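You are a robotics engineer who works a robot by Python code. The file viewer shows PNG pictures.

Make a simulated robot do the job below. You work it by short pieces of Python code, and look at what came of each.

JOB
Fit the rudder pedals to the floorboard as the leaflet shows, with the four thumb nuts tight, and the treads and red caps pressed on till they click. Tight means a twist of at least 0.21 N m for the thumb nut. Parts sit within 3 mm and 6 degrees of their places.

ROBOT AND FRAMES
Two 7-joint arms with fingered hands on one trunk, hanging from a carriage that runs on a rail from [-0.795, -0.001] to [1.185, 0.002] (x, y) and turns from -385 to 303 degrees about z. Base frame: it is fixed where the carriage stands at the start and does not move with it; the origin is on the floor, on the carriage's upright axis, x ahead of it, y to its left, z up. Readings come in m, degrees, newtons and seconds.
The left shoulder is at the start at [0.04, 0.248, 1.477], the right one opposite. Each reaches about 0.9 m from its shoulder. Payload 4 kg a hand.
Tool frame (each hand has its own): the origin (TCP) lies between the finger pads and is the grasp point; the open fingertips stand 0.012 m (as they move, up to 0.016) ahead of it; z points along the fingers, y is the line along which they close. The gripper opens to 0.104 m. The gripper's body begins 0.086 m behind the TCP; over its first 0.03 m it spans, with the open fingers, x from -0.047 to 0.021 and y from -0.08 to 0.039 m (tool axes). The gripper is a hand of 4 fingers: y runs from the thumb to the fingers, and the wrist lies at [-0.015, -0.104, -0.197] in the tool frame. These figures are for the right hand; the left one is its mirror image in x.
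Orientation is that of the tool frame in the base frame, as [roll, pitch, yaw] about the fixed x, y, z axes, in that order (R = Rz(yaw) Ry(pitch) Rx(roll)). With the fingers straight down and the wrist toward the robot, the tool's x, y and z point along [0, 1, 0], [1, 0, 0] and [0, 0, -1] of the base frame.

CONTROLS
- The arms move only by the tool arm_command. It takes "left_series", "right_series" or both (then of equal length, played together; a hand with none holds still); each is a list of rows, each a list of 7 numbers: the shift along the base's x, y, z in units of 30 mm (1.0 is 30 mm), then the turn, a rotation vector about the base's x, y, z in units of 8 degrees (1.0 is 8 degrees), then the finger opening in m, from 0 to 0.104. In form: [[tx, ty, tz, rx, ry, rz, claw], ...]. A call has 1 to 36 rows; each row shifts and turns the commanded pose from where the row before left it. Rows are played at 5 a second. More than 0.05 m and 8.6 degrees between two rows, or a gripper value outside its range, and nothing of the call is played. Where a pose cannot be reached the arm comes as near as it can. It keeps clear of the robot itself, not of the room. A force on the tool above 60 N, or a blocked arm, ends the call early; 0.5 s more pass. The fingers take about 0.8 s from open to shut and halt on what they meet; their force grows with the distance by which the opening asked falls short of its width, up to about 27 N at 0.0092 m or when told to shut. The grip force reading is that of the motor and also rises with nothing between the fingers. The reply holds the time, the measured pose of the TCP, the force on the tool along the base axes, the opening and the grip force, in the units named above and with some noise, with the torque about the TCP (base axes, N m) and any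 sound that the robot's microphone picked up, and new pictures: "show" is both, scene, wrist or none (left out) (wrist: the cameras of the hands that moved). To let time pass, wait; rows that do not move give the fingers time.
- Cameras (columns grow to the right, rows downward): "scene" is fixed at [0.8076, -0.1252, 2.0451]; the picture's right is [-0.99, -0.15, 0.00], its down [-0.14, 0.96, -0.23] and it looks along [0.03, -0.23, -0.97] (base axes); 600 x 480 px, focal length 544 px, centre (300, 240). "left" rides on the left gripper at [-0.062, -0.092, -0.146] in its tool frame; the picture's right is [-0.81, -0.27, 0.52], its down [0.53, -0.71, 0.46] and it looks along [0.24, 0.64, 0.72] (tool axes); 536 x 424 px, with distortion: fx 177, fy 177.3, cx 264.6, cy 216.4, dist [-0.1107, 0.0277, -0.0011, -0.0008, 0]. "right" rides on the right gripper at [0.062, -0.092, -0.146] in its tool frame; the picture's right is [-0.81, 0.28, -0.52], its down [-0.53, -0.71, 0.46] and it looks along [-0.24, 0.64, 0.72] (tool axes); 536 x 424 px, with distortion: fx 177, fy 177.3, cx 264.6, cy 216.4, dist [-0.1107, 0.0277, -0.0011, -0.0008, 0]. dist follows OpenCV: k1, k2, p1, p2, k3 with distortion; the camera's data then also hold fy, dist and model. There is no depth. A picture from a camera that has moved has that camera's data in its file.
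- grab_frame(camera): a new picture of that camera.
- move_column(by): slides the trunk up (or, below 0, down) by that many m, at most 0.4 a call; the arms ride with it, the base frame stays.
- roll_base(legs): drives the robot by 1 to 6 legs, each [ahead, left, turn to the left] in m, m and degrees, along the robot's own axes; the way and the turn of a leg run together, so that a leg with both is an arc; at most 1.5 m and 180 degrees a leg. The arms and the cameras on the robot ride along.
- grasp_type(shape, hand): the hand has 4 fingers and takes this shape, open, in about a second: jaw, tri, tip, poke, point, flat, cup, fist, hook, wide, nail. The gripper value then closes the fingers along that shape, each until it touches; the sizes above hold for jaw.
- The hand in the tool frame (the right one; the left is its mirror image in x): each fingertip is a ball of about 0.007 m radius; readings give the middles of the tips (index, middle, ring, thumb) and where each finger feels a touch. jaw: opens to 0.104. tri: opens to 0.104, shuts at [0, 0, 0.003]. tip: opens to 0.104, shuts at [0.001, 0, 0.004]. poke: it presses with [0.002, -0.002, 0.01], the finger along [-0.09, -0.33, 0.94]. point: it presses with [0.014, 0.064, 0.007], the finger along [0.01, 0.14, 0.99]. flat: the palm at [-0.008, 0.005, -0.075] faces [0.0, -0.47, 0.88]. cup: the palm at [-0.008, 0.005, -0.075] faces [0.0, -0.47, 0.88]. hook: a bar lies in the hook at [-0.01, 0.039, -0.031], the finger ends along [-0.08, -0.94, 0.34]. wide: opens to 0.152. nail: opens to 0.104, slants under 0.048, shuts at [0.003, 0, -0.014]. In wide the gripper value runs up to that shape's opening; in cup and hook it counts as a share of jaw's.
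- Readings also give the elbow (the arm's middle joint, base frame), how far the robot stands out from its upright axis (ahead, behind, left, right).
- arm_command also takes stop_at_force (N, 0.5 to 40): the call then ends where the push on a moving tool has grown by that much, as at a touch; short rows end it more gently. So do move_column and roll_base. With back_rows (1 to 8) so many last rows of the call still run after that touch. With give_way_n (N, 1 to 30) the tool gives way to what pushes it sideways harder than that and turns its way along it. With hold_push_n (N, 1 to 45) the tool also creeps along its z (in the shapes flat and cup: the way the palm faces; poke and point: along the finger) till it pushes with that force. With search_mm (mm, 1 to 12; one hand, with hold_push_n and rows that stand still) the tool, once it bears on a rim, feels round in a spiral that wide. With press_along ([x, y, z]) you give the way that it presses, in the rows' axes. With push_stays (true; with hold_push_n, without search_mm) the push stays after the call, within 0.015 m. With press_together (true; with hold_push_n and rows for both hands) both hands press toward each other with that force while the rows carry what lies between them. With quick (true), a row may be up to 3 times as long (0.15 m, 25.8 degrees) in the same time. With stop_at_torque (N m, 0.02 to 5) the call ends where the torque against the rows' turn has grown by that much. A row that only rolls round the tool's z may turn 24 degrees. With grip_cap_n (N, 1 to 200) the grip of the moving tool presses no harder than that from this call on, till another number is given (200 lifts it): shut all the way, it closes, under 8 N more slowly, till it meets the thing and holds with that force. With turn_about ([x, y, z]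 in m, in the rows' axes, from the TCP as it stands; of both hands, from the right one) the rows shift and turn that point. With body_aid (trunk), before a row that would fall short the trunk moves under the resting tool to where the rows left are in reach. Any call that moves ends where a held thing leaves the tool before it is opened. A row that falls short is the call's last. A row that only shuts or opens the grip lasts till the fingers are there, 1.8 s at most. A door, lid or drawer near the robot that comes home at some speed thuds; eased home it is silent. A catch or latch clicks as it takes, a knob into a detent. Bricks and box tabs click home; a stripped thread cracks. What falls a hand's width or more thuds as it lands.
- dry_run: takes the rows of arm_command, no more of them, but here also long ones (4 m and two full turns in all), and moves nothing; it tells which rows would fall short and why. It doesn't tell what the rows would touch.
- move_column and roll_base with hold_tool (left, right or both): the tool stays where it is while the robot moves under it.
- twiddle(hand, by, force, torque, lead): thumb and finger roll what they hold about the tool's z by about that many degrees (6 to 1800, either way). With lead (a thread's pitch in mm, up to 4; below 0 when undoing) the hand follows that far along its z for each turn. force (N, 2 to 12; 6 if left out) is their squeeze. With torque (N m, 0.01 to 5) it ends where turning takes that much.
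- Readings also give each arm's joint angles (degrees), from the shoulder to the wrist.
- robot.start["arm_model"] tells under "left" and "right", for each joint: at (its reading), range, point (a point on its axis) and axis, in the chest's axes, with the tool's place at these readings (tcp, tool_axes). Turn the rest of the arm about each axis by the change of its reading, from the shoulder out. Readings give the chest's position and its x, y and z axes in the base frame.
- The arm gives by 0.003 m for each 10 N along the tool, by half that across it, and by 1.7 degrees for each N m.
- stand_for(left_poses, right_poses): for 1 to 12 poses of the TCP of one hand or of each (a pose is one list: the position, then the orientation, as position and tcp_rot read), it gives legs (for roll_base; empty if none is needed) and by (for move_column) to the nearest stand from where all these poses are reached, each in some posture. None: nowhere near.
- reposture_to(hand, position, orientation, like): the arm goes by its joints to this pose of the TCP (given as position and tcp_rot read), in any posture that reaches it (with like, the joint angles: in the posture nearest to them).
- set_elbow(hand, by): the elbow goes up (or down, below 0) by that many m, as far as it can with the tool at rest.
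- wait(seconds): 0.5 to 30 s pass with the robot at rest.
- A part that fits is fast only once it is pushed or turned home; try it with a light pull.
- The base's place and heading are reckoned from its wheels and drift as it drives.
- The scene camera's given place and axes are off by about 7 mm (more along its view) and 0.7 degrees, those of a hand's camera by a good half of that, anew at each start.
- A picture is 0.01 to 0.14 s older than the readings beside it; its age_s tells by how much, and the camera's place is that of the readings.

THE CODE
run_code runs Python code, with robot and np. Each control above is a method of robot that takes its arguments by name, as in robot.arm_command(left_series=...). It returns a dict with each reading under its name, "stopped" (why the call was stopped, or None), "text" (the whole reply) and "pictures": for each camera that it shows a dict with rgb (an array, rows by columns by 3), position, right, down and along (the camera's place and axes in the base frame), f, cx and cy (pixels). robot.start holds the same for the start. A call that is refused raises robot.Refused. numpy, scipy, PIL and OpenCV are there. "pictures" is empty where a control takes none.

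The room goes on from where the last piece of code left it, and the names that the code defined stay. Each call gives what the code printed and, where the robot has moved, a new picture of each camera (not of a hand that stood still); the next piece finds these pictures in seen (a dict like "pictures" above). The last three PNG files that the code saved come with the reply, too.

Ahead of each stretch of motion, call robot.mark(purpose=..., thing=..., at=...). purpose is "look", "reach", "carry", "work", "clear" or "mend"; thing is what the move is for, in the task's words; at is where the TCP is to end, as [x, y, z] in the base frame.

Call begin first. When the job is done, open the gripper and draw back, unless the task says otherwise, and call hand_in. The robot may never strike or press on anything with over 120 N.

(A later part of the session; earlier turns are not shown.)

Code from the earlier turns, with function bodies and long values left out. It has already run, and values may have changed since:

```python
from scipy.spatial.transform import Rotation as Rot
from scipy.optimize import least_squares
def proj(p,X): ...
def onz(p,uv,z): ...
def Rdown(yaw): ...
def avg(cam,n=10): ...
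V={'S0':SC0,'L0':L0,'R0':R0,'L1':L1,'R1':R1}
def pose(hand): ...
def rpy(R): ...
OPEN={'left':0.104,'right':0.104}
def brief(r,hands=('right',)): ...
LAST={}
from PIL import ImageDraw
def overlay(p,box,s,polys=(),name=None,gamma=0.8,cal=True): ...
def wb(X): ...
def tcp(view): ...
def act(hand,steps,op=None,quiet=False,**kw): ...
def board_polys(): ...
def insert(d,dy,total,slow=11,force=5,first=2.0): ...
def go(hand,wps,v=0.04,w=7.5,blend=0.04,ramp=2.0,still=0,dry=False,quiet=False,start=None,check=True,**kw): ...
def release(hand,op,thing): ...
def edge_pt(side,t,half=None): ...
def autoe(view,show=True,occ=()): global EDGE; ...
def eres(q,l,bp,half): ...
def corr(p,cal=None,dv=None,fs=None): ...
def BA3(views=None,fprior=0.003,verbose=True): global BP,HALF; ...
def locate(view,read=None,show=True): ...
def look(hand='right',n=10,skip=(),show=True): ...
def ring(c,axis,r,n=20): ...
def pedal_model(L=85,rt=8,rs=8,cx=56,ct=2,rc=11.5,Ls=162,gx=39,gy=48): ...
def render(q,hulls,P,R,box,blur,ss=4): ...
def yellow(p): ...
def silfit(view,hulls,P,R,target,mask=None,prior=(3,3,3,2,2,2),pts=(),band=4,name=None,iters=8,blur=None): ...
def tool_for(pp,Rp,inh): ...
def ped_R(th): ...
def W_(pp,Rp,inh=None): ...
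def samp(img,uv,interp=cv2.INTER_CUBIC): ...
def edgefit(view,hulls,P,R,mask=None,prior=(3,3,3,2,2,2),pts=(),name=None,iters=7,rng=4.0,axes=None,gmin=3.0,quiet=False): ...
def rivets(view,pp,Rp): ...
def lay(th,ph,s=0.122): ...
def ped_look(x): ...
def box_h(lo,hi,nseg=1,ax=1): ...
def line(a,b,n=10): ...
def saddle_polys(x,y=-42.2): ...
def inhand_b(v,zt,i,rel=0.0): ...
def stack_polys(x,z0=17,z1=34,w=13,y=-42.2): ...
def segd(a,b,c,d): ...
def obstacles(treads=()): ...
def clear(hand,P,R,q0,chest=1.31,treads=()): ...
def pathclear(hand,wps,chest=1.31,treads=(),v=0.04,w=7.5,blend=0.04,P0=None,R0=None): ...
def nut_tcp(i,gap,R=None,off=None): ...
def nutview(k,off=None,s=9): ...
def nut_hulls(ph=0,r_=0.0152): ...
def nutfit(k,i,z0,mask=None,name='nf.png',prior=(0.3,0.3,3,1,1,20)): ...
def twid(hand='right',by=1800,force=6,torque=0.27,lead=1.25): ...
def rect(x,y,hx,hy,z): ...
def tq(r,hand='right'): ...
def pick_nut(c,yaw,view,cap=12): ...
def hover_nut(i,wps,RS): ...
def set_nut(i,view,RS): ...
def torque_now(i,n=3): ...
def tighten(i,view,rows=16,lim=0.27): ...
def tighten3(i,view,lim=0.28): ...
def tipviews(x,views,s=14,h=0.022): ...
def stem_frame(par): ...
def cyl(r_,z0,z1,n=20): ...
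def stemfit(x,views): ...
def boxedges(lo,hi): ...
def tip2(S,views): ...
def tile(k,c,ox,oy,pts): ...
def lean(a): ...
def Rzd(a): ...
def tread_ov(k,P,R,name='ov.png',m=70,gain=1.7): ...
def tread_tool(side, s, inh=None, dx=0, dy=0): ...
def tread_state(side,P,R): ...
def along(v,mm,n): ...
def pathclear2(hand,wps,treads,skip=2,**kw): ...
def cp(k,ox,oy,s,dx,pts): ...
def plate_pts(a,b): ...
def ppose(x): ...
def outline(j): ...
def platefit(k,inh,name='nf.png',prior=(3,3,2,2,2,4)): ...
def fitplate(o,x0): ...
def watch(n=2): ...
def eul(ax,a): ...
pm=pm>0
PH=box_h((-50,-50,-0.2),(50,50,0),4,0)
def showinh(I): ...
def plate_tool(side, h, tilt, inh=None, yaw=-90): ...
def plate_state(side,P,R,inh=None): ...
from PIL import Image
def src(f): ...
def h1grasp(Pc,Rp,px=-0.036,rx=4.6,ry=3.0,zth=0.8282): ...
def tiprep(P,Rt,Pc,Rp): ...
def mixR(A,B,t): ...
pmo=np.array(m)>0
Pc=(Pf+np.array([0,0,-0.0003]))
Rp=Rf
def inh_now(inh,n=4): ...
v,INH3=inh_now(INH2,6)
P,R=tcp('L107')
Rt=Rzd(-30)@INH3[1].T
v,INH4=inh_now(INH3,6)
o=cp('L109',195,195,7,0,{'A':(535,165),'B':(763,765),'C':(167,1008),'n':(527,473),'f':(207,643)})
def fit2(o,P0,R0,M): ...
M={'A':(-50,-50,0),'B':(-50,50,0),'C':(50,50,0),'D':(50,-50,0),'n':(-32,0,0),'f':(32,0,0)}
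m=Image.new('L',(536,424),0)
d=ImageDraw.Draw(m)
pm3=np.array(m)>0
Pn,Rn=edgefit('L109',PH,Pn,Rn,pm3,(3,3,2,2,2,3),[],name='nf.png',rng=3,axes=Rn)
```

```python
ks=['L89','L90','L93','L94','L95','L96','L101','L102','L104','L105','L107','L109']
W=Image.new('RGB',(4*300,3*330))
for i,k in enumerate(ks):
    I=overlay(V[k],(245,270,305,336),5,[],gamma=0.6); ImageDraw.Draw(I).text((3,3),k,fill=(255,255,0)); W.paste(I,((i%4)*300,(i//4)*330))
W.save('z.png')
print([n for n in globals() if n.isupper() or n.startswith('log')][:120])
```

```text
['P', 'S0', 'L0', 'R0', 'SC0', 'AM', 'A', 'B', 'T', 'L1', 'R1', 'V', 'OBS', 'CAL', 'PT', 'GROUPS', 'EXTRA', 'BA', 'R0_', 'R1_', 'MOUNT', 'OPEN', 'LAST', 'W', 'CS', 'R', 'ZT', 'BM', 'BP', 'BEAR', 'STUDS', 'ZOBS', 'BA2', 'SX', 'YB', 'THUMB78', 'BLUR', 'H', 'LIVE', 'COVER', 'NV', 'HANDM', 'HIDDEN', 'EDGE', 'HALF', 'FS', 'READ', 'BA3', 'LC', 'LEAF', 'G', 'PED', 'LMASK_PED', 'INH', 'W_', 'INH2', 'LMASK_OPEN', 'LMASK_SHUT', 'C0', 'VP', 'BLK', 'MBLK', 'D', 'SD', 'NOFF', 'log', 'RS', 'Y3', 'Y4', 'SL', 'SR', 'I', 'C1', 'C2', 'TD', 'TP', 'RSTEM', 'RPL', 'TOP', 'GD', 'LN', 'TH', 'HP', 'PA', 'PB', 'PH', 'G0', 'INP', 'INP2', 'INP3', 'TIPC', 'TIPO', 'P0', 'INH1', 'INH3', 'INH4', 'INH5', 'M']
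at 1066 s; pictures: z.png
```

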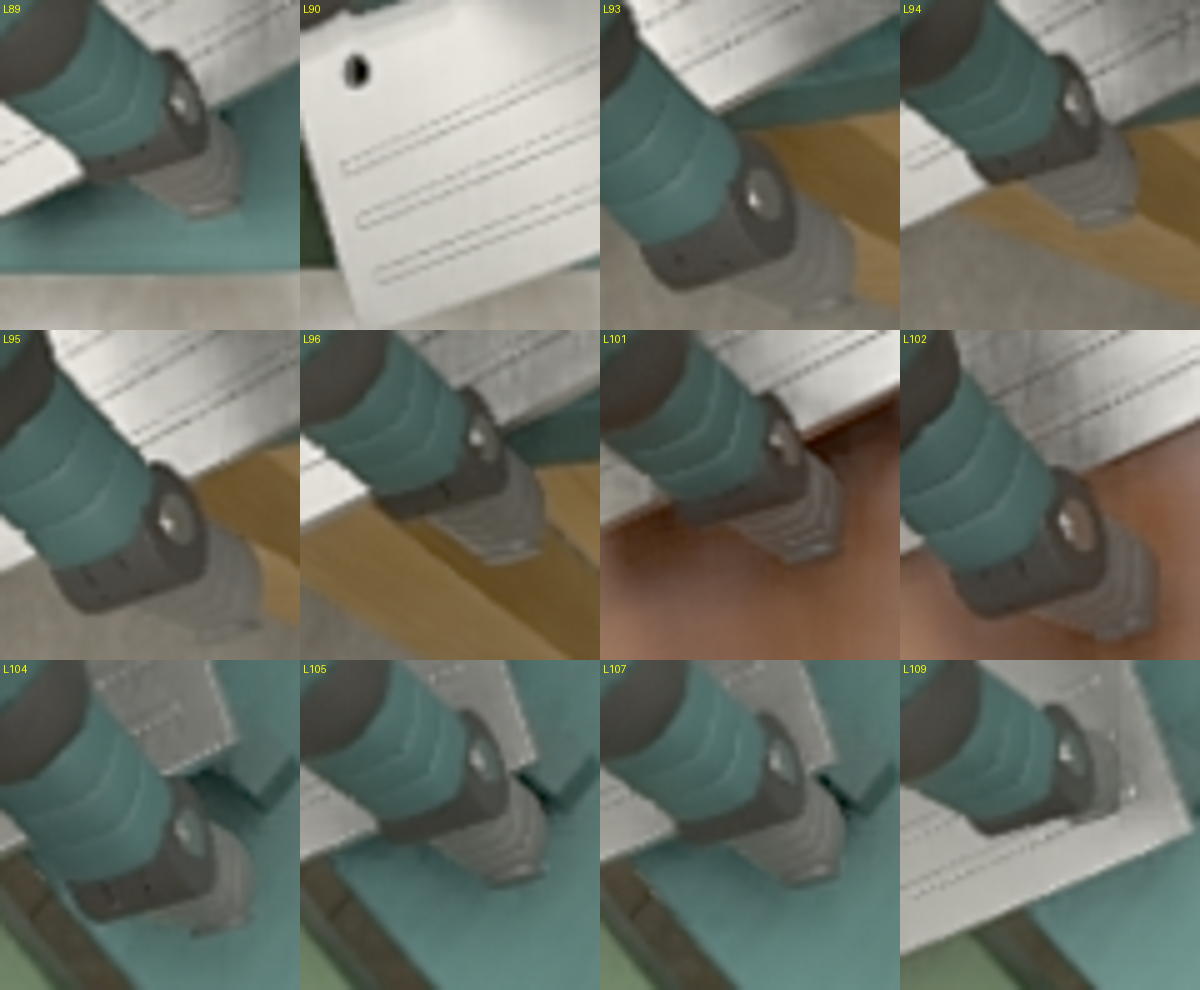

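```python
def ray_tool(k,u,v):
    p=V[k]; q=corr(p); P,R=tcp(k)
    a=onz(q,(u,v),0.5); o=np.array(q['position']); d=a-o
    return R.T@(o-P),R.T@d/np.linalg.norm(d)
dat={'L102':((170,192),(-0.0006,-0.0708,-0.0044)),'L104':((187,172),(0.0005,-0.0657,-0.0022)),'L109':((172,92),LAST['r']['left_fingertips'][3]),'L105':((182,102),(0.0002,-0.0565,0.0014)),'L101':((183,108),(0,-0.0581,0.0016)),'L89':((180,103),(0,-0.057,0.0015)),'L94':((173,100),(0,-0.057,0.0015))}
for k,((u,v),tip) in dat.items():
    o,d=ray_tool(k,245+u/5,270+v/5); tip=np.array(tip)
    out=[]
    for L in (0.018,0.022,0.026):
        # point on the ray whose distance from the tip in the y-z plane is L, nearer the camera
        ts=np.linspace(0.08,0.17,901); pp=o+ts[:,None]*d; dist=np.linalg.norm((pp-tip)[:,1:],axis=1); j=np.argmax(dist<L); pj=pp[j]
        out.append((np.round(pj*1000,1).tolist(),round(np.degrees(np.arctan2(pj[1]-tip[1],tip[2]-pj[2])),1)))
    print(k,tip,out)
```

```text
L102 [-0.0006 -0.0708 -0.0044] [([-4.8, -64.0, -21.0], np.float64(22.1)), ([-6.8, -65.1, -25.6], np.float64(15.1)), ([-8.8, -66.1, -29.9], np.float64(10.4))]
L104 [ 0.0005 -0.0657 -0.0022] [([-7.7, -62.2, -19.8], np.float64(11.2)), ([-9.5, -63.3, -24.1], np.float64(6.4)), ([-11.2, -64.3, -28.1], np.float64(3.2))]
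L109 [-0.0003 -0.0464  0.0026] [([-7.6, -49.2, -15.1], np.float64(-9.1)), ([-9.2, -50.5, -18.9], np.float64(-10.8)), ([-10.8, -51.8, -22.8], np.float64(-12.1))]
L105 [ 0.0002 -0.0565  0.0014] [([-9.0, -51.6, -15.8], np.float64(16.0)), ([-10.8, -53.0, -20.3], np.float64(9.2)), ([-12.4, -54.3, -24.5], np.float64(4.8))]
L101 [ 0.     -0.0581  0.0016] [([-8.6, -52.3, -15.4], np.float64(18.7)), ([-10.5, -53.8, -19.9], np.float64(11.4)), ([-12.2, -55.1, -24.2], np.float64(6.6))]
L89 [ 0.     -0.057   0.0015] [([-8.5, -51.5, -15.6], np.float64(17.9)), ([-10.3, -52.9, -20.0], np.float64(10.7)), ([-12.1, -54.3, -24.3], np.float64(6.0))]
L94 [ 0.     -0.057   0.0015] [([-7.4, -50.5, -15.2], np.float64(21.3)), ([-9.3, -52.0, -19.8], np.float64(13.2)), ([-11.1, -53.4, -24.2], np.float64(8.0))]
at 1066 s; pictures: none, as the robot has not moved
```

```python
Pc,Rp=Pn,Rn
TIPL=np.array([[-0.006,0.0555,0.0030],[0.011,0.0555,0.0038],[0.028,0.0565,0.0],[0.0,-0.0575,0.0015]])
def h1grasp(Pc,Rp,px,rx,ry,zth):
    Rt=Rp@eul('y',ry)@eul('x',-rx)@Rdown(0)
    P=Pc+Rp@np.array([px,0,0])+Rt@np.array([0,0.0008,0])
    th=P+Rt@TIPL[3]; P=P+Rp[:,2]*(zth-th[2])/Rp[2,2]
    return P,Rt
def tiprep(P,Rt,Pc,Rp,T=TIPL):
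    for f,t in zip(('index','middle','ring','thumb'),T):
        w=P+Rt@np.array(t); print(f,w.round(4),'over bench %.1f'%((w[2]-0.8202)*1000),'in plate',(Rp.T@(w-Pc)*1000).round(1))
for px,rx in ((-0.011,1.7),(-0.014,2.0)):
    Pg,Rg=h1grasp(Pc,Rp,px,rx,4.0,0.8275); print(Pg.round(4),rpy(Rg)); tiprep(Pg,Rg,Pc,Rp)
P,R=tcp('L109'); print('now'); tiprep(P,R,Pc,Rp,LAST['r']['left_fingertips'])
q=corr(V['L109'])
for nm,(u,vv) in [('teal edge',(525,878)),('teal edge2',(680,1045)),('green edge',(450,905)),('green edge2',(565,1045))]: print(nm,onz(q,(195+u/7,195+vv/7),0.8202).round(4))
```

```text
[ 1.329  -0.5246  0.8324] [176.53  12.2  -30.39]
index [ 1.2959 -0.5696  0.834 ] over bench 13.8 in plate [-17.1 -56.4  -2.7]
middle [ 1.31   -0.5779  0.8296] over bench 9.4 in plate [ -0.2 -56.4  -4.7]
ring [ 1.3247 -0.5874  0.8298] over bench 9.6 in plate [ 17.1 -57.3  -2. ]
thumb [ 1.3571 -0.4746  0.8275] over bench 7.3 in plate [-11.2  56.6  -4.9]
[ 1.3264 -0.5231  0.8327] [176.23  12.2  -30.39]
index [ 1.2933 -0.5681  0.8346] over bench 14.4 in plate [-20.1 -56.4  -2.5]
middle [ 1.3075 -0.5765  0.8302] over bench 10.0 in plate [ -3.2 -56.4  -4.5]
ring [ 1.3221 -0.5859  0.8304] over bench 10.2 in plate [ 14.1 -57.3  -1.9]
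thumb [ 1.3544 -0.4731  0.8275] over bench 7.3 in plate [-14.2  56.6  -5.4]
now
index [ 1.2765 -0.56    0.8488] over bench 28.6 in plate [-40.5 -58.2   8.8]
middle [ 1.292  -0.5685  0.8468] over bench 26.6 in plate [-22.7 -57.7   9.4]
ring [ 1.3069 -0.5766  0.8479] over bench 27.7 in plate [ -6.1 -57.3  12.9]
thumb [ 1.3261 -0.4814  0.8459] over bench 25.7 in plate [-36.9  34.7   9.2]
teal edge [ 1.3553 -0.4826  0.8202]
teal edge2 [ 1.3551 -0.4532  0.8202]
green edge [ 1.3656 -0.4887  0.8202]
green edge2 [ 1.366  -0.4644  0.8202]
at 1066 s; pictures: none, as the robot has not moved
```

```python
Pg,Rg=h1grasp(Pc,Rp,-0.008,2.3,4.0,0.8266); print(Pg.round(4),rpy(Rg)); tiprep(Pg,Rg,Pc,Rp)
P,R=tcp('L109')
robot.mark(purpose='mend',thing='heel plate',at=[float(x) for x in Pg])
r=go('left',[(P+[0.006,0,0.003],R,0.110),(Pg+[0,0,0.018],Rg,0.122),(Pg+[0,0,0.006],Rg,0.122),(Pg,Rg,0.114)],v=0.008,w=3,blend=0.004,still=1,start='L109',stop_at_force=3)
v=look('left',6)
P,R=tcp(v); print(P.round(4),rpy(R),'err',((P-Pg)*1000).round(1))
Pf2,Rf2=edgefit(v,PH,Pc,Rp,pmo|pm,(3,3,1,1,1,3),[],name='nf.png',rng=3,axes=Rp); print(Pf2.round(4),rpy(Rf2))
tiprep(P,R,Pf2,Rf2); print('now'); tiprep(P,R,Pf2,Rf2,r['left_fingertips'])
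```

```text
[ 1.3316 -0.5261  0.8321] [175.93  12.2  -30.39]
index [ 1.2986 -0.5711  0.8342] over bench 14.0 in plate [-14.  -56.4  -2. ]
middle [ 1.3127 -0.5795  0.8299] over bench 9.7 in plate [  2.9 -56.4  -4. ]
ring [ 1.3274 -0.5889  0.8301] over bench 9.9 in plate [ 20.1 -57.3  -1.3]
thumb [ 1.3595 -0.4761  0.8266] over bench 6.4 in plate [-8.3 56.6 -5.4]
t=1068.0 stopped=None
 left: pos [1.333, -0.5247, 0.8315] rot [175.8, 12.1, -30.1] F [0.0, -0.1, -0.2] T [-0.02, 0.01, -0.02] open 0.1118 grip 0.1 q [16.9, 46.1, -5.9, 57.0, 88.7, -64.4, -58.7]
   left joints allow a turn about the tool's z of: [30.0, -170.0]
 chest z 1.3058
L110 dv [1.31 0.72 0.52] [-0.    0.01  0.  ] sd [0.72 0.38 0.36] res {'TL': [0.1, 0.1]} {} edges 5 0.16
[ 1.3323 -0.525   0.8314] [175.85  12.15 -30.06] err [ 0.8  1.  -0.6]
fit [0.5  0.84 0.19 1.58 1.79 0.04] sd [0.08 0.14 0.2  0.24 0.25 0.11] mad 0.1 bias 0.01 n 166
[ 1.3399 -0.529   0.8326] [ -0.16   9.99 -30.26]
index [ 1.2996 -0.5703  0.8337] over bench 13.5 in plate [-14.  -56.   -1.5]
middle [ 1.3138 -0.5786  0.8293] over bench 9.1 in plate [  3. -56.  -3.]
ring [ 1.3285 -0.588   0.8295] over bench 9.3 in plate [ 20.1 -56.7   0.3]
thumb [ 1.36   -0.4749  0.8259] over bench 5.7 in plate [-8.6 56.8 -8.2]
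now
index [ 1.2968 -0.5757  0.8348] over bench 14.6 in plate [-13.9 -62.1  -0.4]
middle [ 1.3109 -0.586   0.8329] over bench 12.7 in plate [  3.6 -63.9   0.8]
ring [ 1.3255 -0.5945  0.8321] over bench 11.9 in plate [ 20.4 -63.8   2.9]
thumb [ 1.3639 -0.469   0.8277] over bench 7.5 in plate [-8.4 63.9 -6.3]
at 1068 s; pictures: scene, left, nf.png
```

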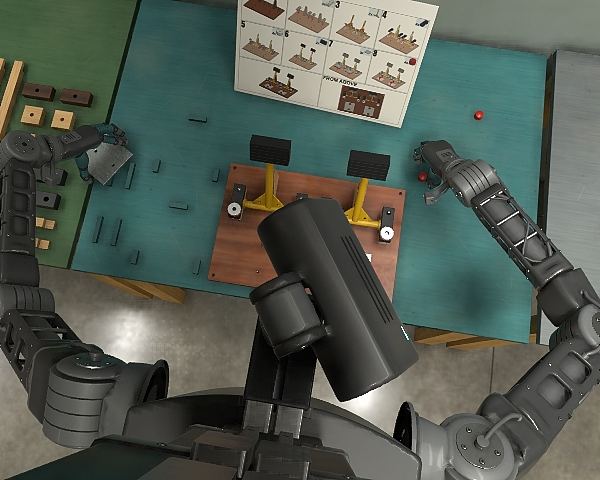

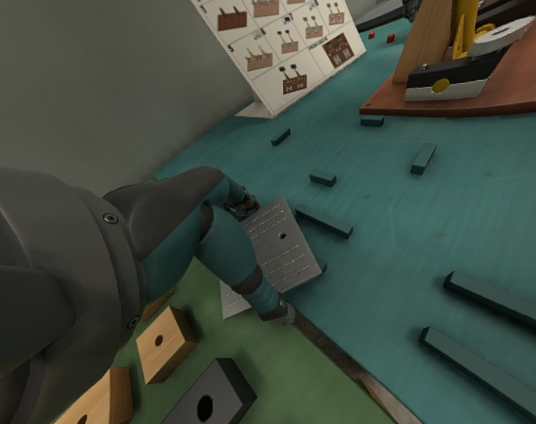

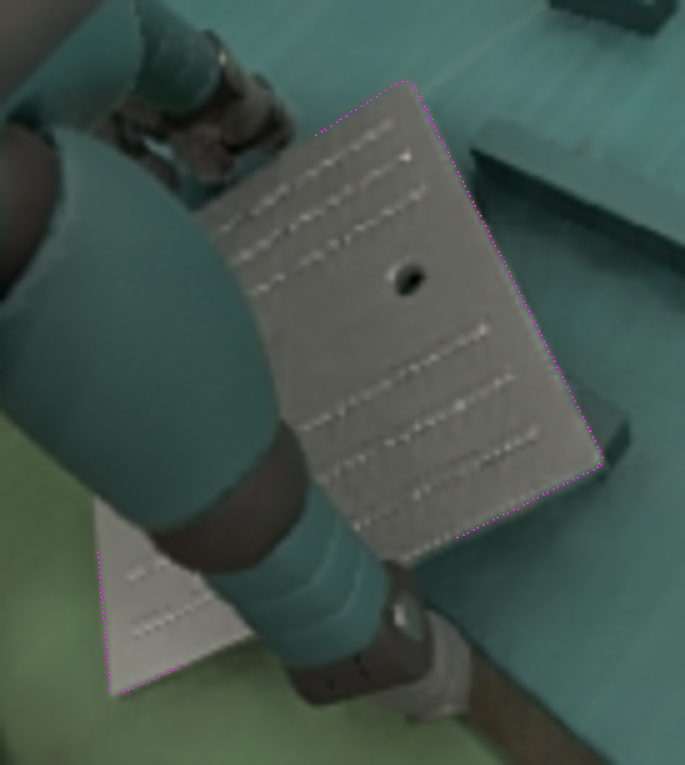

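```python
P,R=tcp('L110')
rv=(R[:,0]*0.5+Rf2[:,1]*0.8)/8
robot.mark(purpose='reach',thing='heel plate',at=[float(x) for x in P])
rows=[[0,0,-0.4/30,*[float(x) for x in rv],0.108],[0,0,0,0,0,0,0.103],[0,0,0,0,0,0,0.098],[0,0,0,0,0,0,0.098],[0,0,0,0,0,0,0.098]]
r=robot.arm_command(left_series=rows); OPEN['left']=0.098; LAST['r']=r; brief(r,('left',)); print(r['left_fingertips'])
v,INH=inh_now((R.T@(Pf2-P),R.T@Rf2),6)
def thumbs(ks):
    W=Image.new('RGB',(len(ks)*300,330))
    for i,k in enumerate(ks):
        I=overlay(V[k],(245,270,305,336),5,[],gamma=0.6); ImageDraw.Draw(I).text((3,3),k,fill=(255,255,0)); W.paste(I,(i*300,0))
    W.save('z.png')
thumbs(['L110',v,'L105'])
```

```text
t=1069.9 stopped=None
 left: pos [1.3324, -0.5262, 0.8318] rot [175.9, 12.8, -30.5] F [-0.8, -0.7, 2.3] T [0.01, -0.01, -0.01] open 0.1033 grip 3.1 q [18.1, 45.9, -6.3, 55.5, 88.9, -65.6, -59.4]
   left_mean force: [0.64, 0.36, 2.38]
   left_touch: [[-0.0061, 0.0481, 0.0016], -, [0.0278, 0.0497, -0.0001], [-0.0008, -0.0512, -0.0054]]
   right_mean force: [-0.2, -0.05, 0.18]
   left joints allow a turn about the tool's z of: [20.0, -170.0]
 chest z 1.3058
[[-0.0062, 0.0539, 0.0048], [0.0114, 0.058, 0.0036], [0.0276, 0.0544, -0.0001], [-0.0006, -0.0604, 0.001]]
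L111 dv [-0.03 -0.28 -0.34] [-0.    0.01  0.01] sd [0.45 0.35 0.38] res {'TL': [0.2, 0.2]} {} edges 5 0.13
hole -1 [-22.7  -4.4  -2.1] [  6.45 -67.74   0.08]
fit [ 1.61  1.61 -1.26 -0.58 -1.86 -1.27] sd [0.09 0.16 0.22 0.26 0.33 0.11] mad 0.11 bias -0.0 n 202
L111 plate in tool [ 9.74 -1.87 -1.89] [ 3.47 -3.97 -1.63]
plate [ 1.3419 -0.5296  0.8319] [ -0.85   8.85 -32.04]
tips in plate [[-14.7, -56.5, -2.2], [3.1, -60.0, -2.0], [19.4, -55.8, 0.3], [-12.3, 57.9, -5.6]]
at 1070 s; pictures: scene, left, nf.png, z.png
```

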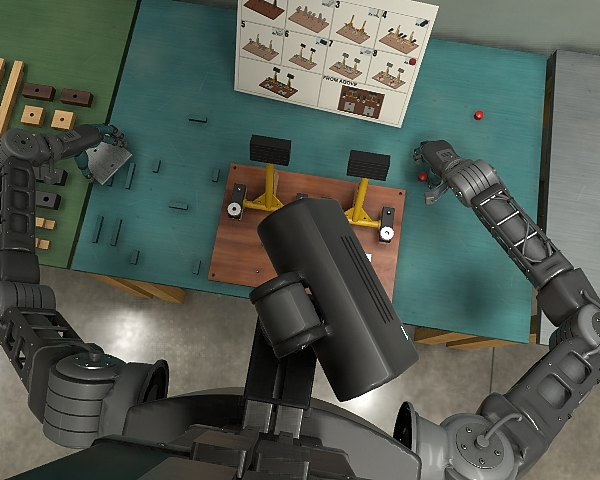

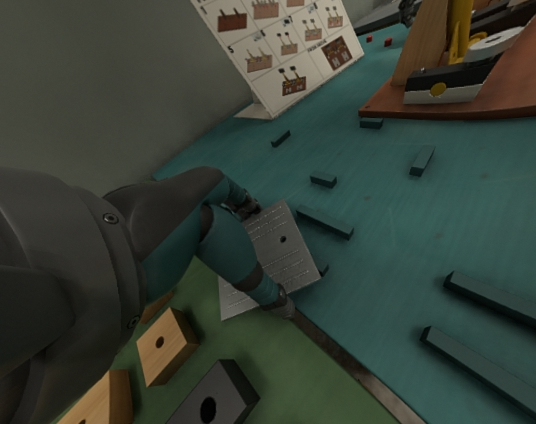

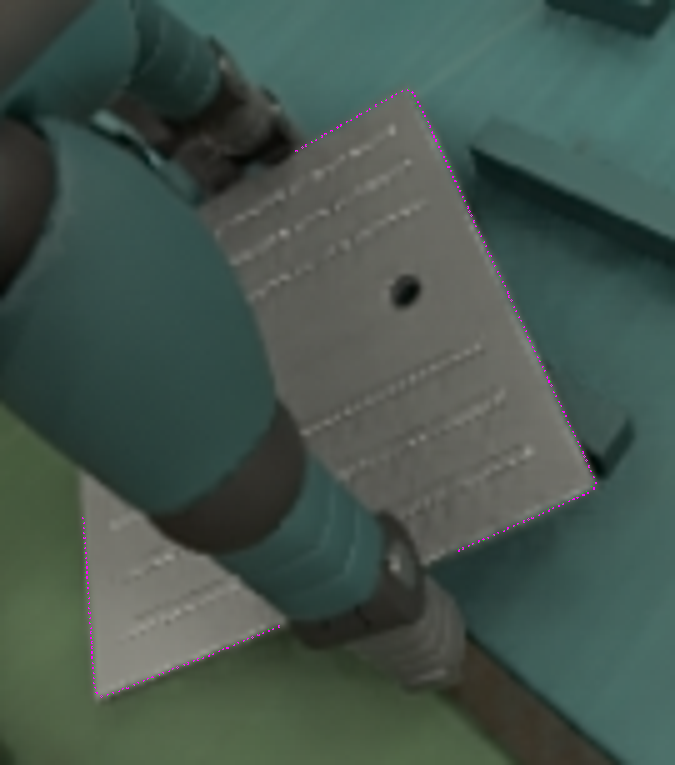

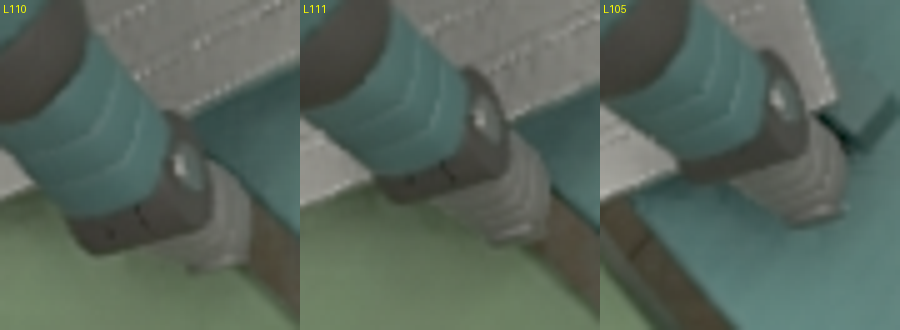

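```python
P,R=pose('left')
robot.mark(purpose='carry',thing='heel plate',at=[float(P[0]),float(P[1]),float(P[2]+0.004)])
r=act('left',[(0,0,1.0),(0,0,1.5),(0,0,1.5),(0,0,1.0),(0,0,0),(0,0,0)])
print(r['left_fingertips'])
v,INH2=inh_now(INH,6)
thumbs(['L111',v,'L105'])
```

```text
t=1071.5 stopped=None
 left: pos [1.3325, -0.5246, 0.8366] rot [175.9, 12.8, -30.6] F [0.2, -0.6, -1.0] T [0.04, -0.01, 0.0] open 0.0981 grip 0.0 q [17.5, 46.3, -6.0, 56.7, 89.0, -65.7, -58.6]
   left_mean force: [-0.04, -0.1, -0.18]
   left_touch: [[-0.0066, 0.0468, 0.0018], -, -, [-0.0003, -0.0531, 0.0015]]
   right_mean force: [0.03, -0.29, 0.07]
   left joints allow a turn about the tool's z of: [30.0, -170.0]
 chest z 1.3058
[[-0.0055, 0.0529, 0.0038], [0.0105, 0.0556, 0.0045], [0.0267, 0.0553, -0.0002], [0.0004, -0.0595, 0.0017]]
L112 dv [-0.05  0.29  0.22] [-0.    0.01  0.01] sd [0.45 0.36 0.34] res {'TL': [0.0, 0.0]} {} edges 5 0.14
hole -1 [-22.5  -5.7   0.2] [  6.78 -83.48   0.08]
fit [ 0.18  0.46 -2.05 -4.2  -2.47 -0.05] sd [0.07 0.12 0.2  0.31 0.39 0.11] mad 0.13 bias 0.01 n 205
L112 plate in tool [10.08 -2.44  0.11] [-0.76 -6.38 -1.9 ]
plate [ 1.3422 -0.5281  0.8342] [ -4.92   6.28 -32.  ]
tips in plate [[-14.1, -55.8, -2.8], [1.8, -57.9, -5.3], [18.4, -57.1, -2.4], [-11.6, 56.7, 0.4]]
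at 1072 s; pictures: scene, left, nf.png, z.png
```

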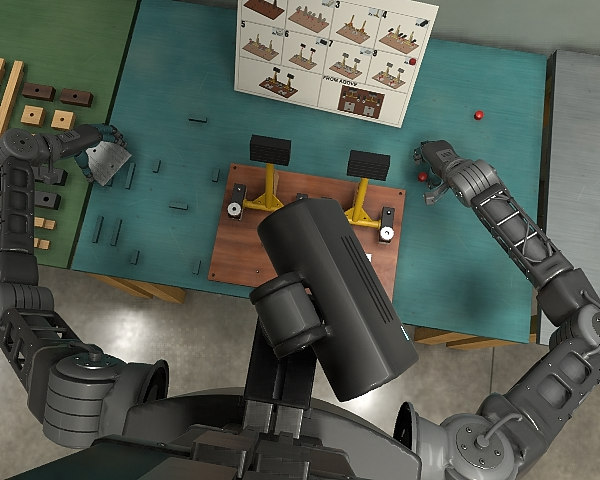

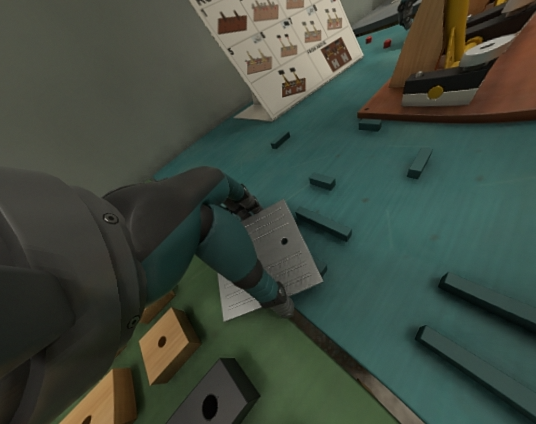

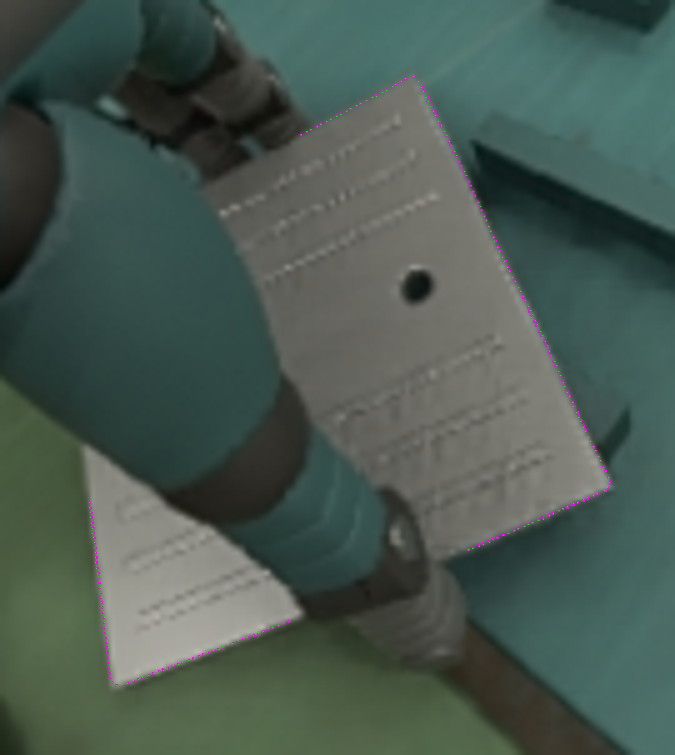

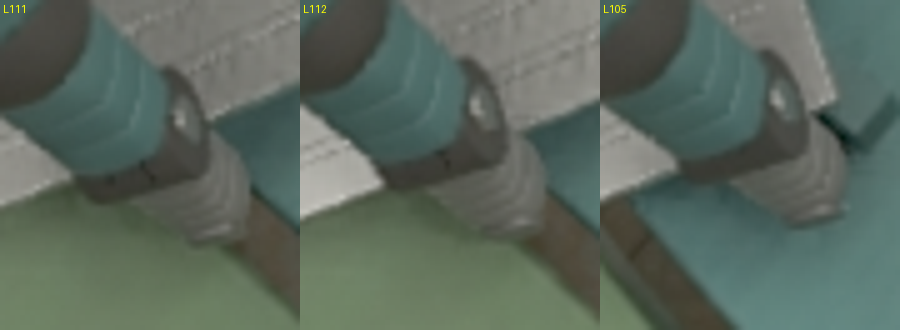

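```python
P,R=pose('left')
robot.mark(purpose='mend',thing='heel plate',at=[float(P[0]),float(P[1]),float(P[2]-0.005)])
rv=R[:,0]*(-0.15)
r=act('left',[(0,-0.15,-1.3,*rv),(0,-0.15,-1.3,*rv),(0,-0.15,-1.2,*rv),(0,0,-1.0),(0,0,0),(0,0,0)],stop_at_force=6)
print(r['left_fingertips'])
v,INH3=inh_now(INH,6)
P,R=tcp(v); tiprep(P,R,P+R@INH3[0],R@INH3[1],r['left_fingertips'])
```

```text
t=1073.1 stopped=None
 left: pos [1.3322, -0.5253, 0.8331] rot [176.0, 12.8, -30.5] F [-0.4, -0.8, 2.8] T [0.03, -0.02, 0.01] open 0.0915 grip 0.9 q [18.0, 46.0, -6.2, 55.7, 88.9, -65.7, -59.3]
   left_mean force: [-0.2, -0.14, 1.66]
   left_touch: [[-0.0063, 0.0471, 0.0006], -, -, [-0.0012, -0.0523, -0.0012]]
   right_mean force: [-0.26, -0.09, -0.11]
   left joints allow a turn about the tool's z of: [30.0, -170.0]
 chest z 1.3058
[[-0.0055, 0.0529, 0.0038], [0.0105, 0.0556, 0.0045], [0.0267, 0.0553, -0.0002], [-0.0013, -0.0592, 0.0012]]
L113 dv [-0.54 -0.82  0.02] [-0.   -0.    0.01] sd [0.64 0.37 0.35] res {'TL': [-0.1, 0.1]} {} edges 5 0.14
hole -1 [-22.9  -4.4   0.3] [  6.94 -76.81   0.08]
fit [-0.68  0.76 -0.03 -2.61 -2.02  0.28] sd [0.08 0.16 0.21 0.29 0.34 0.11] mad 0.1 bias 0.04 n 205
L113 plate in tool [ 9.08 -2.65 -1.86] [ 0.82 -5.95 -1.5 ]
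plate [ 1.3424 -0.5278  0.8326] [ -3.36   6.79 -31.63]
tips in plate [[-13.6, -56.0, -3.4], [2.3, -58.3, -5.7], [18.9, -57.5, -2.7], [-12.2, 56.2, -2.7]]
index [ 1.3015 -0.5685  0.8341] over bench 13.9 in plate [-13.6 -56.   -3.4]
middle [ 1.3134 -0.5787  0.83  ] over bench 9.8 in plate [  2.3 -58.3  -5.7]
ring [ 1.3283 -0.5867  0.831 ] over bench 10.8 in plate [ 18.9 -57.5  -2.7]
thumb [ 1.3609 -0.4735  0.8281] over bench 7.9 in plate [-12.2  56.2  -2.7]
at 1073 s; pictures: scene, left, nf.png
```

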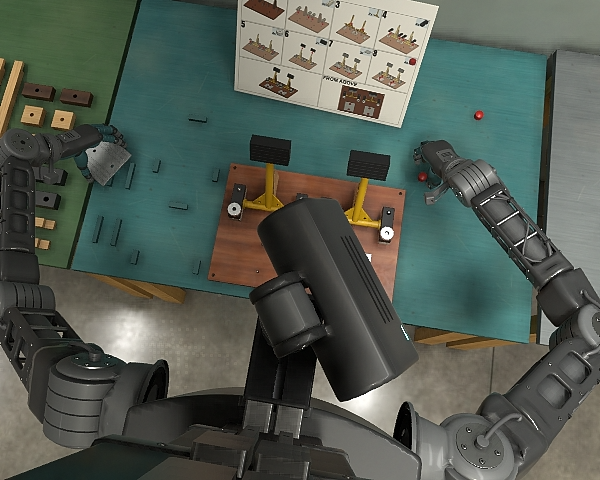

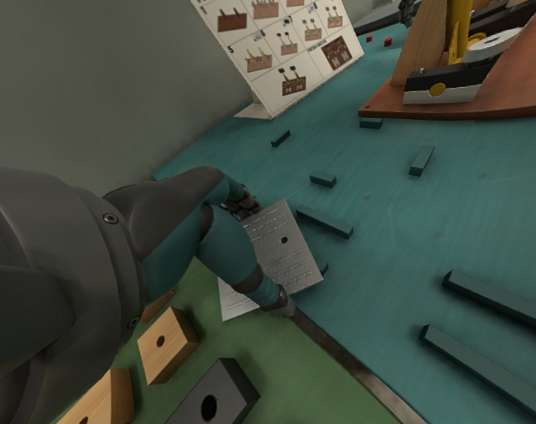

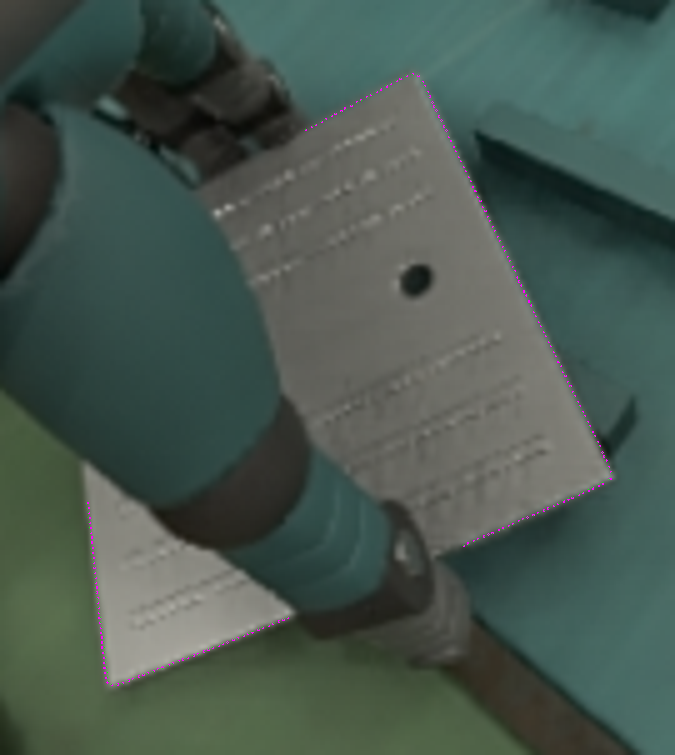

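```python
P,R=pose('left')
robot.mark(purpose='mend',thing='heel plate',at=[float(P[0]),float(P[1]),float(P[2]-0.0015)])
rows=[[0,0,0,0,0,0,0.110],[0,0,0,0,0,0,0.110]]
r=robot.arm_command(left_series=rows); OPEN['left']=0.110; LAST['r']=r; brief(r,('left',)); print(r['left_fingertips'])
v=look('left',6); P,R=tcp(v)
Pf2,Rf2=edgefit(v,PH,Pc+[0.003,0.001,0],Rzd(-1.5)@Rp,pmo|pm,(3,3,1,2,2,3),[],name='nf.png',rng=3,axes=Rp); print(Pf2.round(4),rpy(Rf2),'tcp',P.round(4),rpy(R))
tiprep(P,R,Pf2,Rf2); print('now'); tiprep(P,R,Pf2,Rf2,r['left_fingertips'])
```

```text
t=1074.5 stopped=None
 left: pos [1.3326, -0.525, 0.8322] rot [175.9, 12.9, -30.5] F [0.0, 0.8, -0.4] T [0.02, 0.01, -0.05] open 0.1091 grip 0.0 q [18.1, 45.8, -6.2, 55.4, 88.9, -65.6, -59.5]
   left_mean force: [-0.11, -0.06, 0.71]
   right_mean force: [-0.09, 0.0, -0.15]
   left joints allow a turn about the tool's z of: [30.0, -170.0]
 chest z 1.3058
[[-0.0059, 0.0579, 0.0027], [0.0113, 0.062, 0.0023], [0.0278, 0.0633, -0.0009], [0.0, -0.0622, 0.0002]]
L114 dv [-0.92  0.91 -0.17] [ 0.  0. -0.] sd [0.56 0.37 0.34] res {'TL': [0.1, 0.1]} {} edges 5 0.11
fit [0.16 0.49 0.15 1.75 1.52 0.25] sd [0.08 0.18 0.22 0.3  0.31 0.1 ] mad 0.1 bias 0.01 n 176
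[ 1.3424 -0.5281  0.8326] [ -0.01   9.77 -31.55] tcp [ 1.333  -0.5253  0.8323] [175.93  12.8  -30.54]
index [ 1.2999 -0.5703  0.8345] over bench 14.3 in plate [-14.2 -58.2  -0.5]
middle [ 1.314  -0.5787  0.83  ] over bench 9.8 in plate [  2.7 -58.   -2.2]
ring [ 1.3287 -0.5882  0.83  ] over bench 9.8 in plate [ 19.9 -58.4   0.7]
thumb [ 1.3611 -0.4754  0.8268] over bench 6.6 in plate [-10.5  54.7  -7.7]
now
index [ 1.2989 -0.5725  0.8349] over bench 14.7 in plate [-14.1 -60.6  -0.1]
middle [ 1.3114 -0.5846  0.8318] over bench 11.6 in plate [  3.2 -64.3  -0.3]
ring [ 1.3254 -0.594   0.8314] over bench 11.2 in plate [ 19.9 -65.1   2.1]
thumb [ 1.3637 -0.4714  0.8278] over bench 7.6 in plate [-10.6  59.5  -6.7]
at 1074 s; pictures: scene, left, nf.png
```

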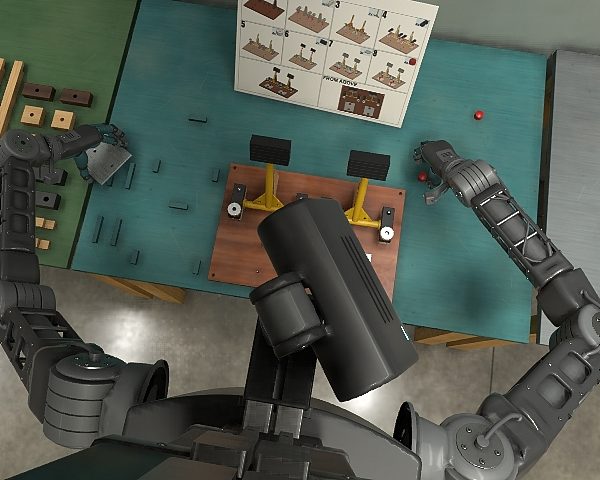

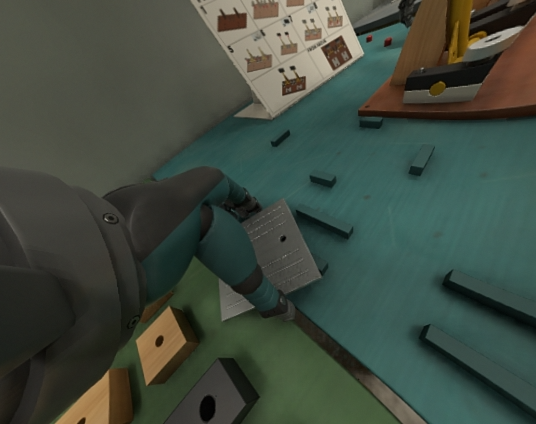

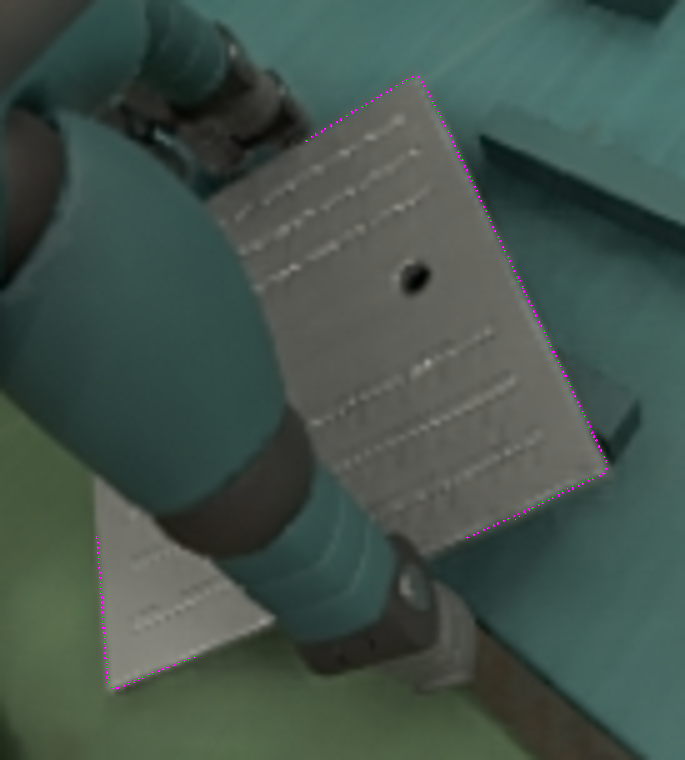

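```python
P,R=tcp('L114')
rv=(R[:,0]*0.45+Rf2[:,1]*0.3)/8
robot.mark(purpose='mend',thing='heel plate',at=[float(x) for x in P+[0,0.0026,-0.0006]])
rows=[[-0.3/30,2.6/30,-0.6/30,*[float(x) for x in rv],0.110],[0,0,0,0,0,0,0.110],[0,0,0,0,0,0,0.100],[0,0,0,0,0,0,0.090],[0,0,0,0,0,0,0.078],[0,0,0,0,0,0,0.078]]
r=robot.arm_command(left_series=rows); OPEN['left']=0.078; LAST['r']=r; brief(r,('left',)); print(r['left_fingertips'])
v,INH=inh_now((R.T@(Pf2-P),R.T@Rf2),6)
P,R=tcp(v); tiprep(P,R,P+R@INH[0],R@INH[1],r['left_fingertips'])
thumbs(['L114',v,'L105','L101'])
```

```text
t=1076.5 stopped=None
 left: pos [1.3328, -0.524, 0.8322] rot [176.4, 13.0, -30.4] F [0.9, 0.3, 1.7] T [0.04, -0.03, -0.04] open 0.0933 grip 14.3 q [17.8, 46.1, -6.3, 55.8, 88.8, -65.8, -59.0]
   left_mean force: [0.3, -0.18, 1.26]
   left_touch: [[-0.0067, 0.0479, -0.0005], [0.0111, 0.05, 0.0], [0.0285, 0.0477, -0.0025], [-0.0007, -0.0523, -0.0027]]
   right_mean force: [0.04, -0.09, -0.03]
   left joints allow a turn about the tool's z of: [30.0, -170.0]
 chest z 1.3058
[[-0.006, 0.0529, 0.0029], [0.0109, 0.0525, 0.0042], [0.0282, 0.0538, -0.0006], [-0.0008, -0.0589, 0.0024]]
L115 dv [-0.27 -0.09 -0.13] [ 0.01 -0.01 -0.01] sd [0.46 0.39 0.36] res {'TL': [0.2, 0.2]} {} edges 5 0.1
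hole -1 [-20.9  -3.4  -1.1] [  6.85 -73.28   0.08]
fit [ 2.1  -0.81  0.71 -4.02 -3.78 -0.52] sd [0.07 0.12 0.17 0.36 0.39 0.11] mad 0.09 bias 0.01 n 199
L115 plate in tool [11.22 -1.29 -3.36] [ 0.22 -6.71 -1.86]
plate [ 1.3438 -0.528   0.8325] [ -3.51   6.26 -31.98]
tips in plate [[-16.1, -54.8, -4.1], [0.6, -53.8, -7.4], [18.3, -54.5, -4.6], [-14.5, 57.2, -4.4]]
index [ 1.3011 -0.566   0.8335] over bench 13.3 in plate [-16.1 -54.8  -4.1]
middle [ 1.3152 -0.574   0.8284] over bench 8.2 in plate [  0.6 -53.8  -7.4]
ring [ 1.3301 -0.584   0.8292] over bench 9.0 in plate [ 18.3 -54.5  -4.6]
thumb [ 1.3609 -0.4717  0.8262] over bench 6.0 in plate [-14.5  57.2  -4.4]
at 1076 s; pictures: scene, left, nf.png, z.png
```

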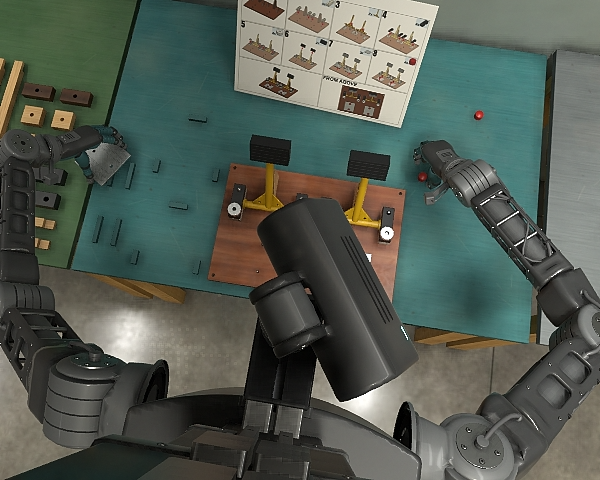

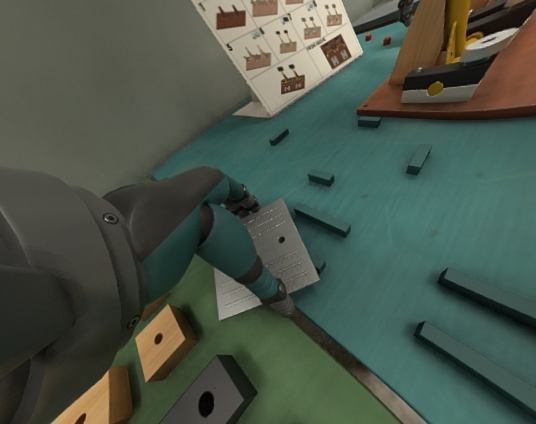

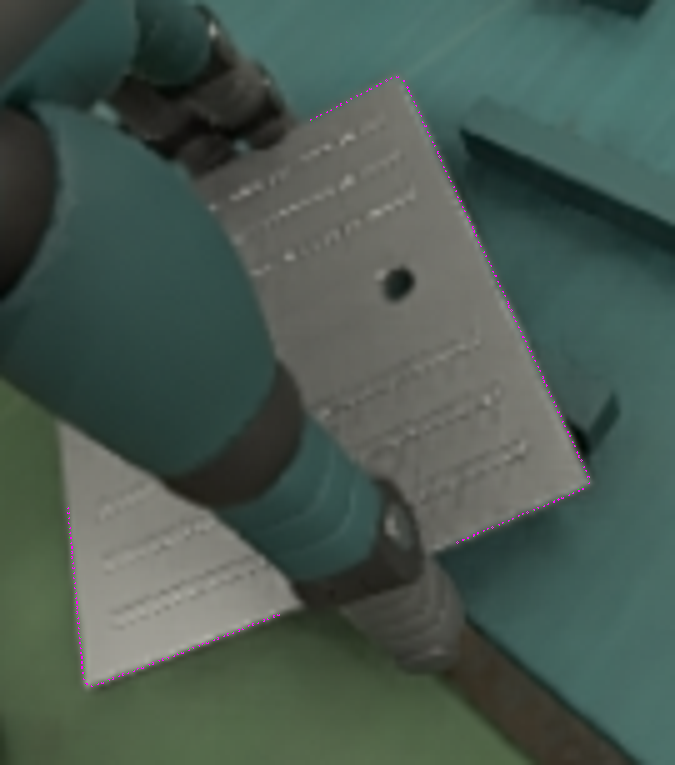

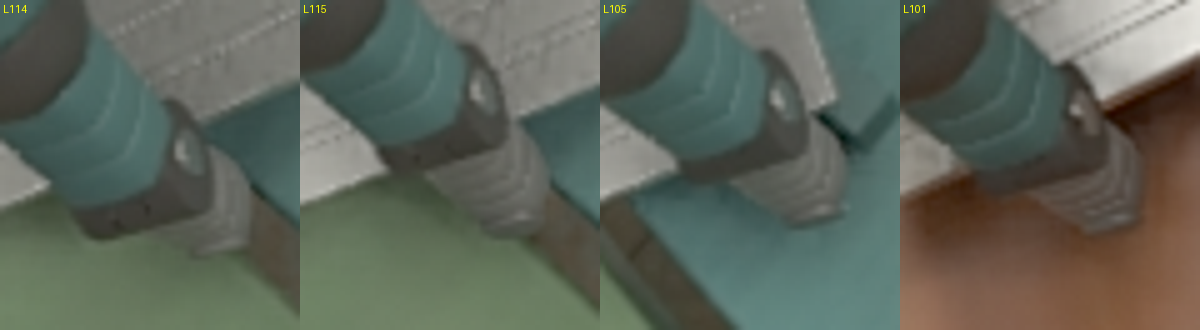

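```python
print(robot.start['left_opening'],robot.start.get('left_shape'),robot.start['left_fingertips'])
ks=[k for k in V if k.startswith('L')]; print(len(ks),ks[:12])
sel=ks[:8]+['L88','L91','L92','L108']
W=Image.new('RGB',(4*300,3*330))
for i,k in enumerate(sel):
    I=overlay(V[k],(245,270,305,336),5,[],gamma=0.6); ImageDraw.Draw(I).text((3,3),k,fill=(255,255,0)); W.paste(I,((i%4)*300,(i//4)*330))
W.save('z.png')
```

```text
0.1036 jaw [[-0.0058, 0.058, 0.0029], [0.0107, 0.0593, 0.0051], [0.0279, 0.0602, -0.0001], [0.0006, -0.0588, 0.0017]]
56 ['L0', 'L1', 'L2', 'L3', 'L18', 'L20', 'L21', 'L23', 'L24', 'Lrel', 'L25', 'L26']
at 1076 s; pictures: z.png
```

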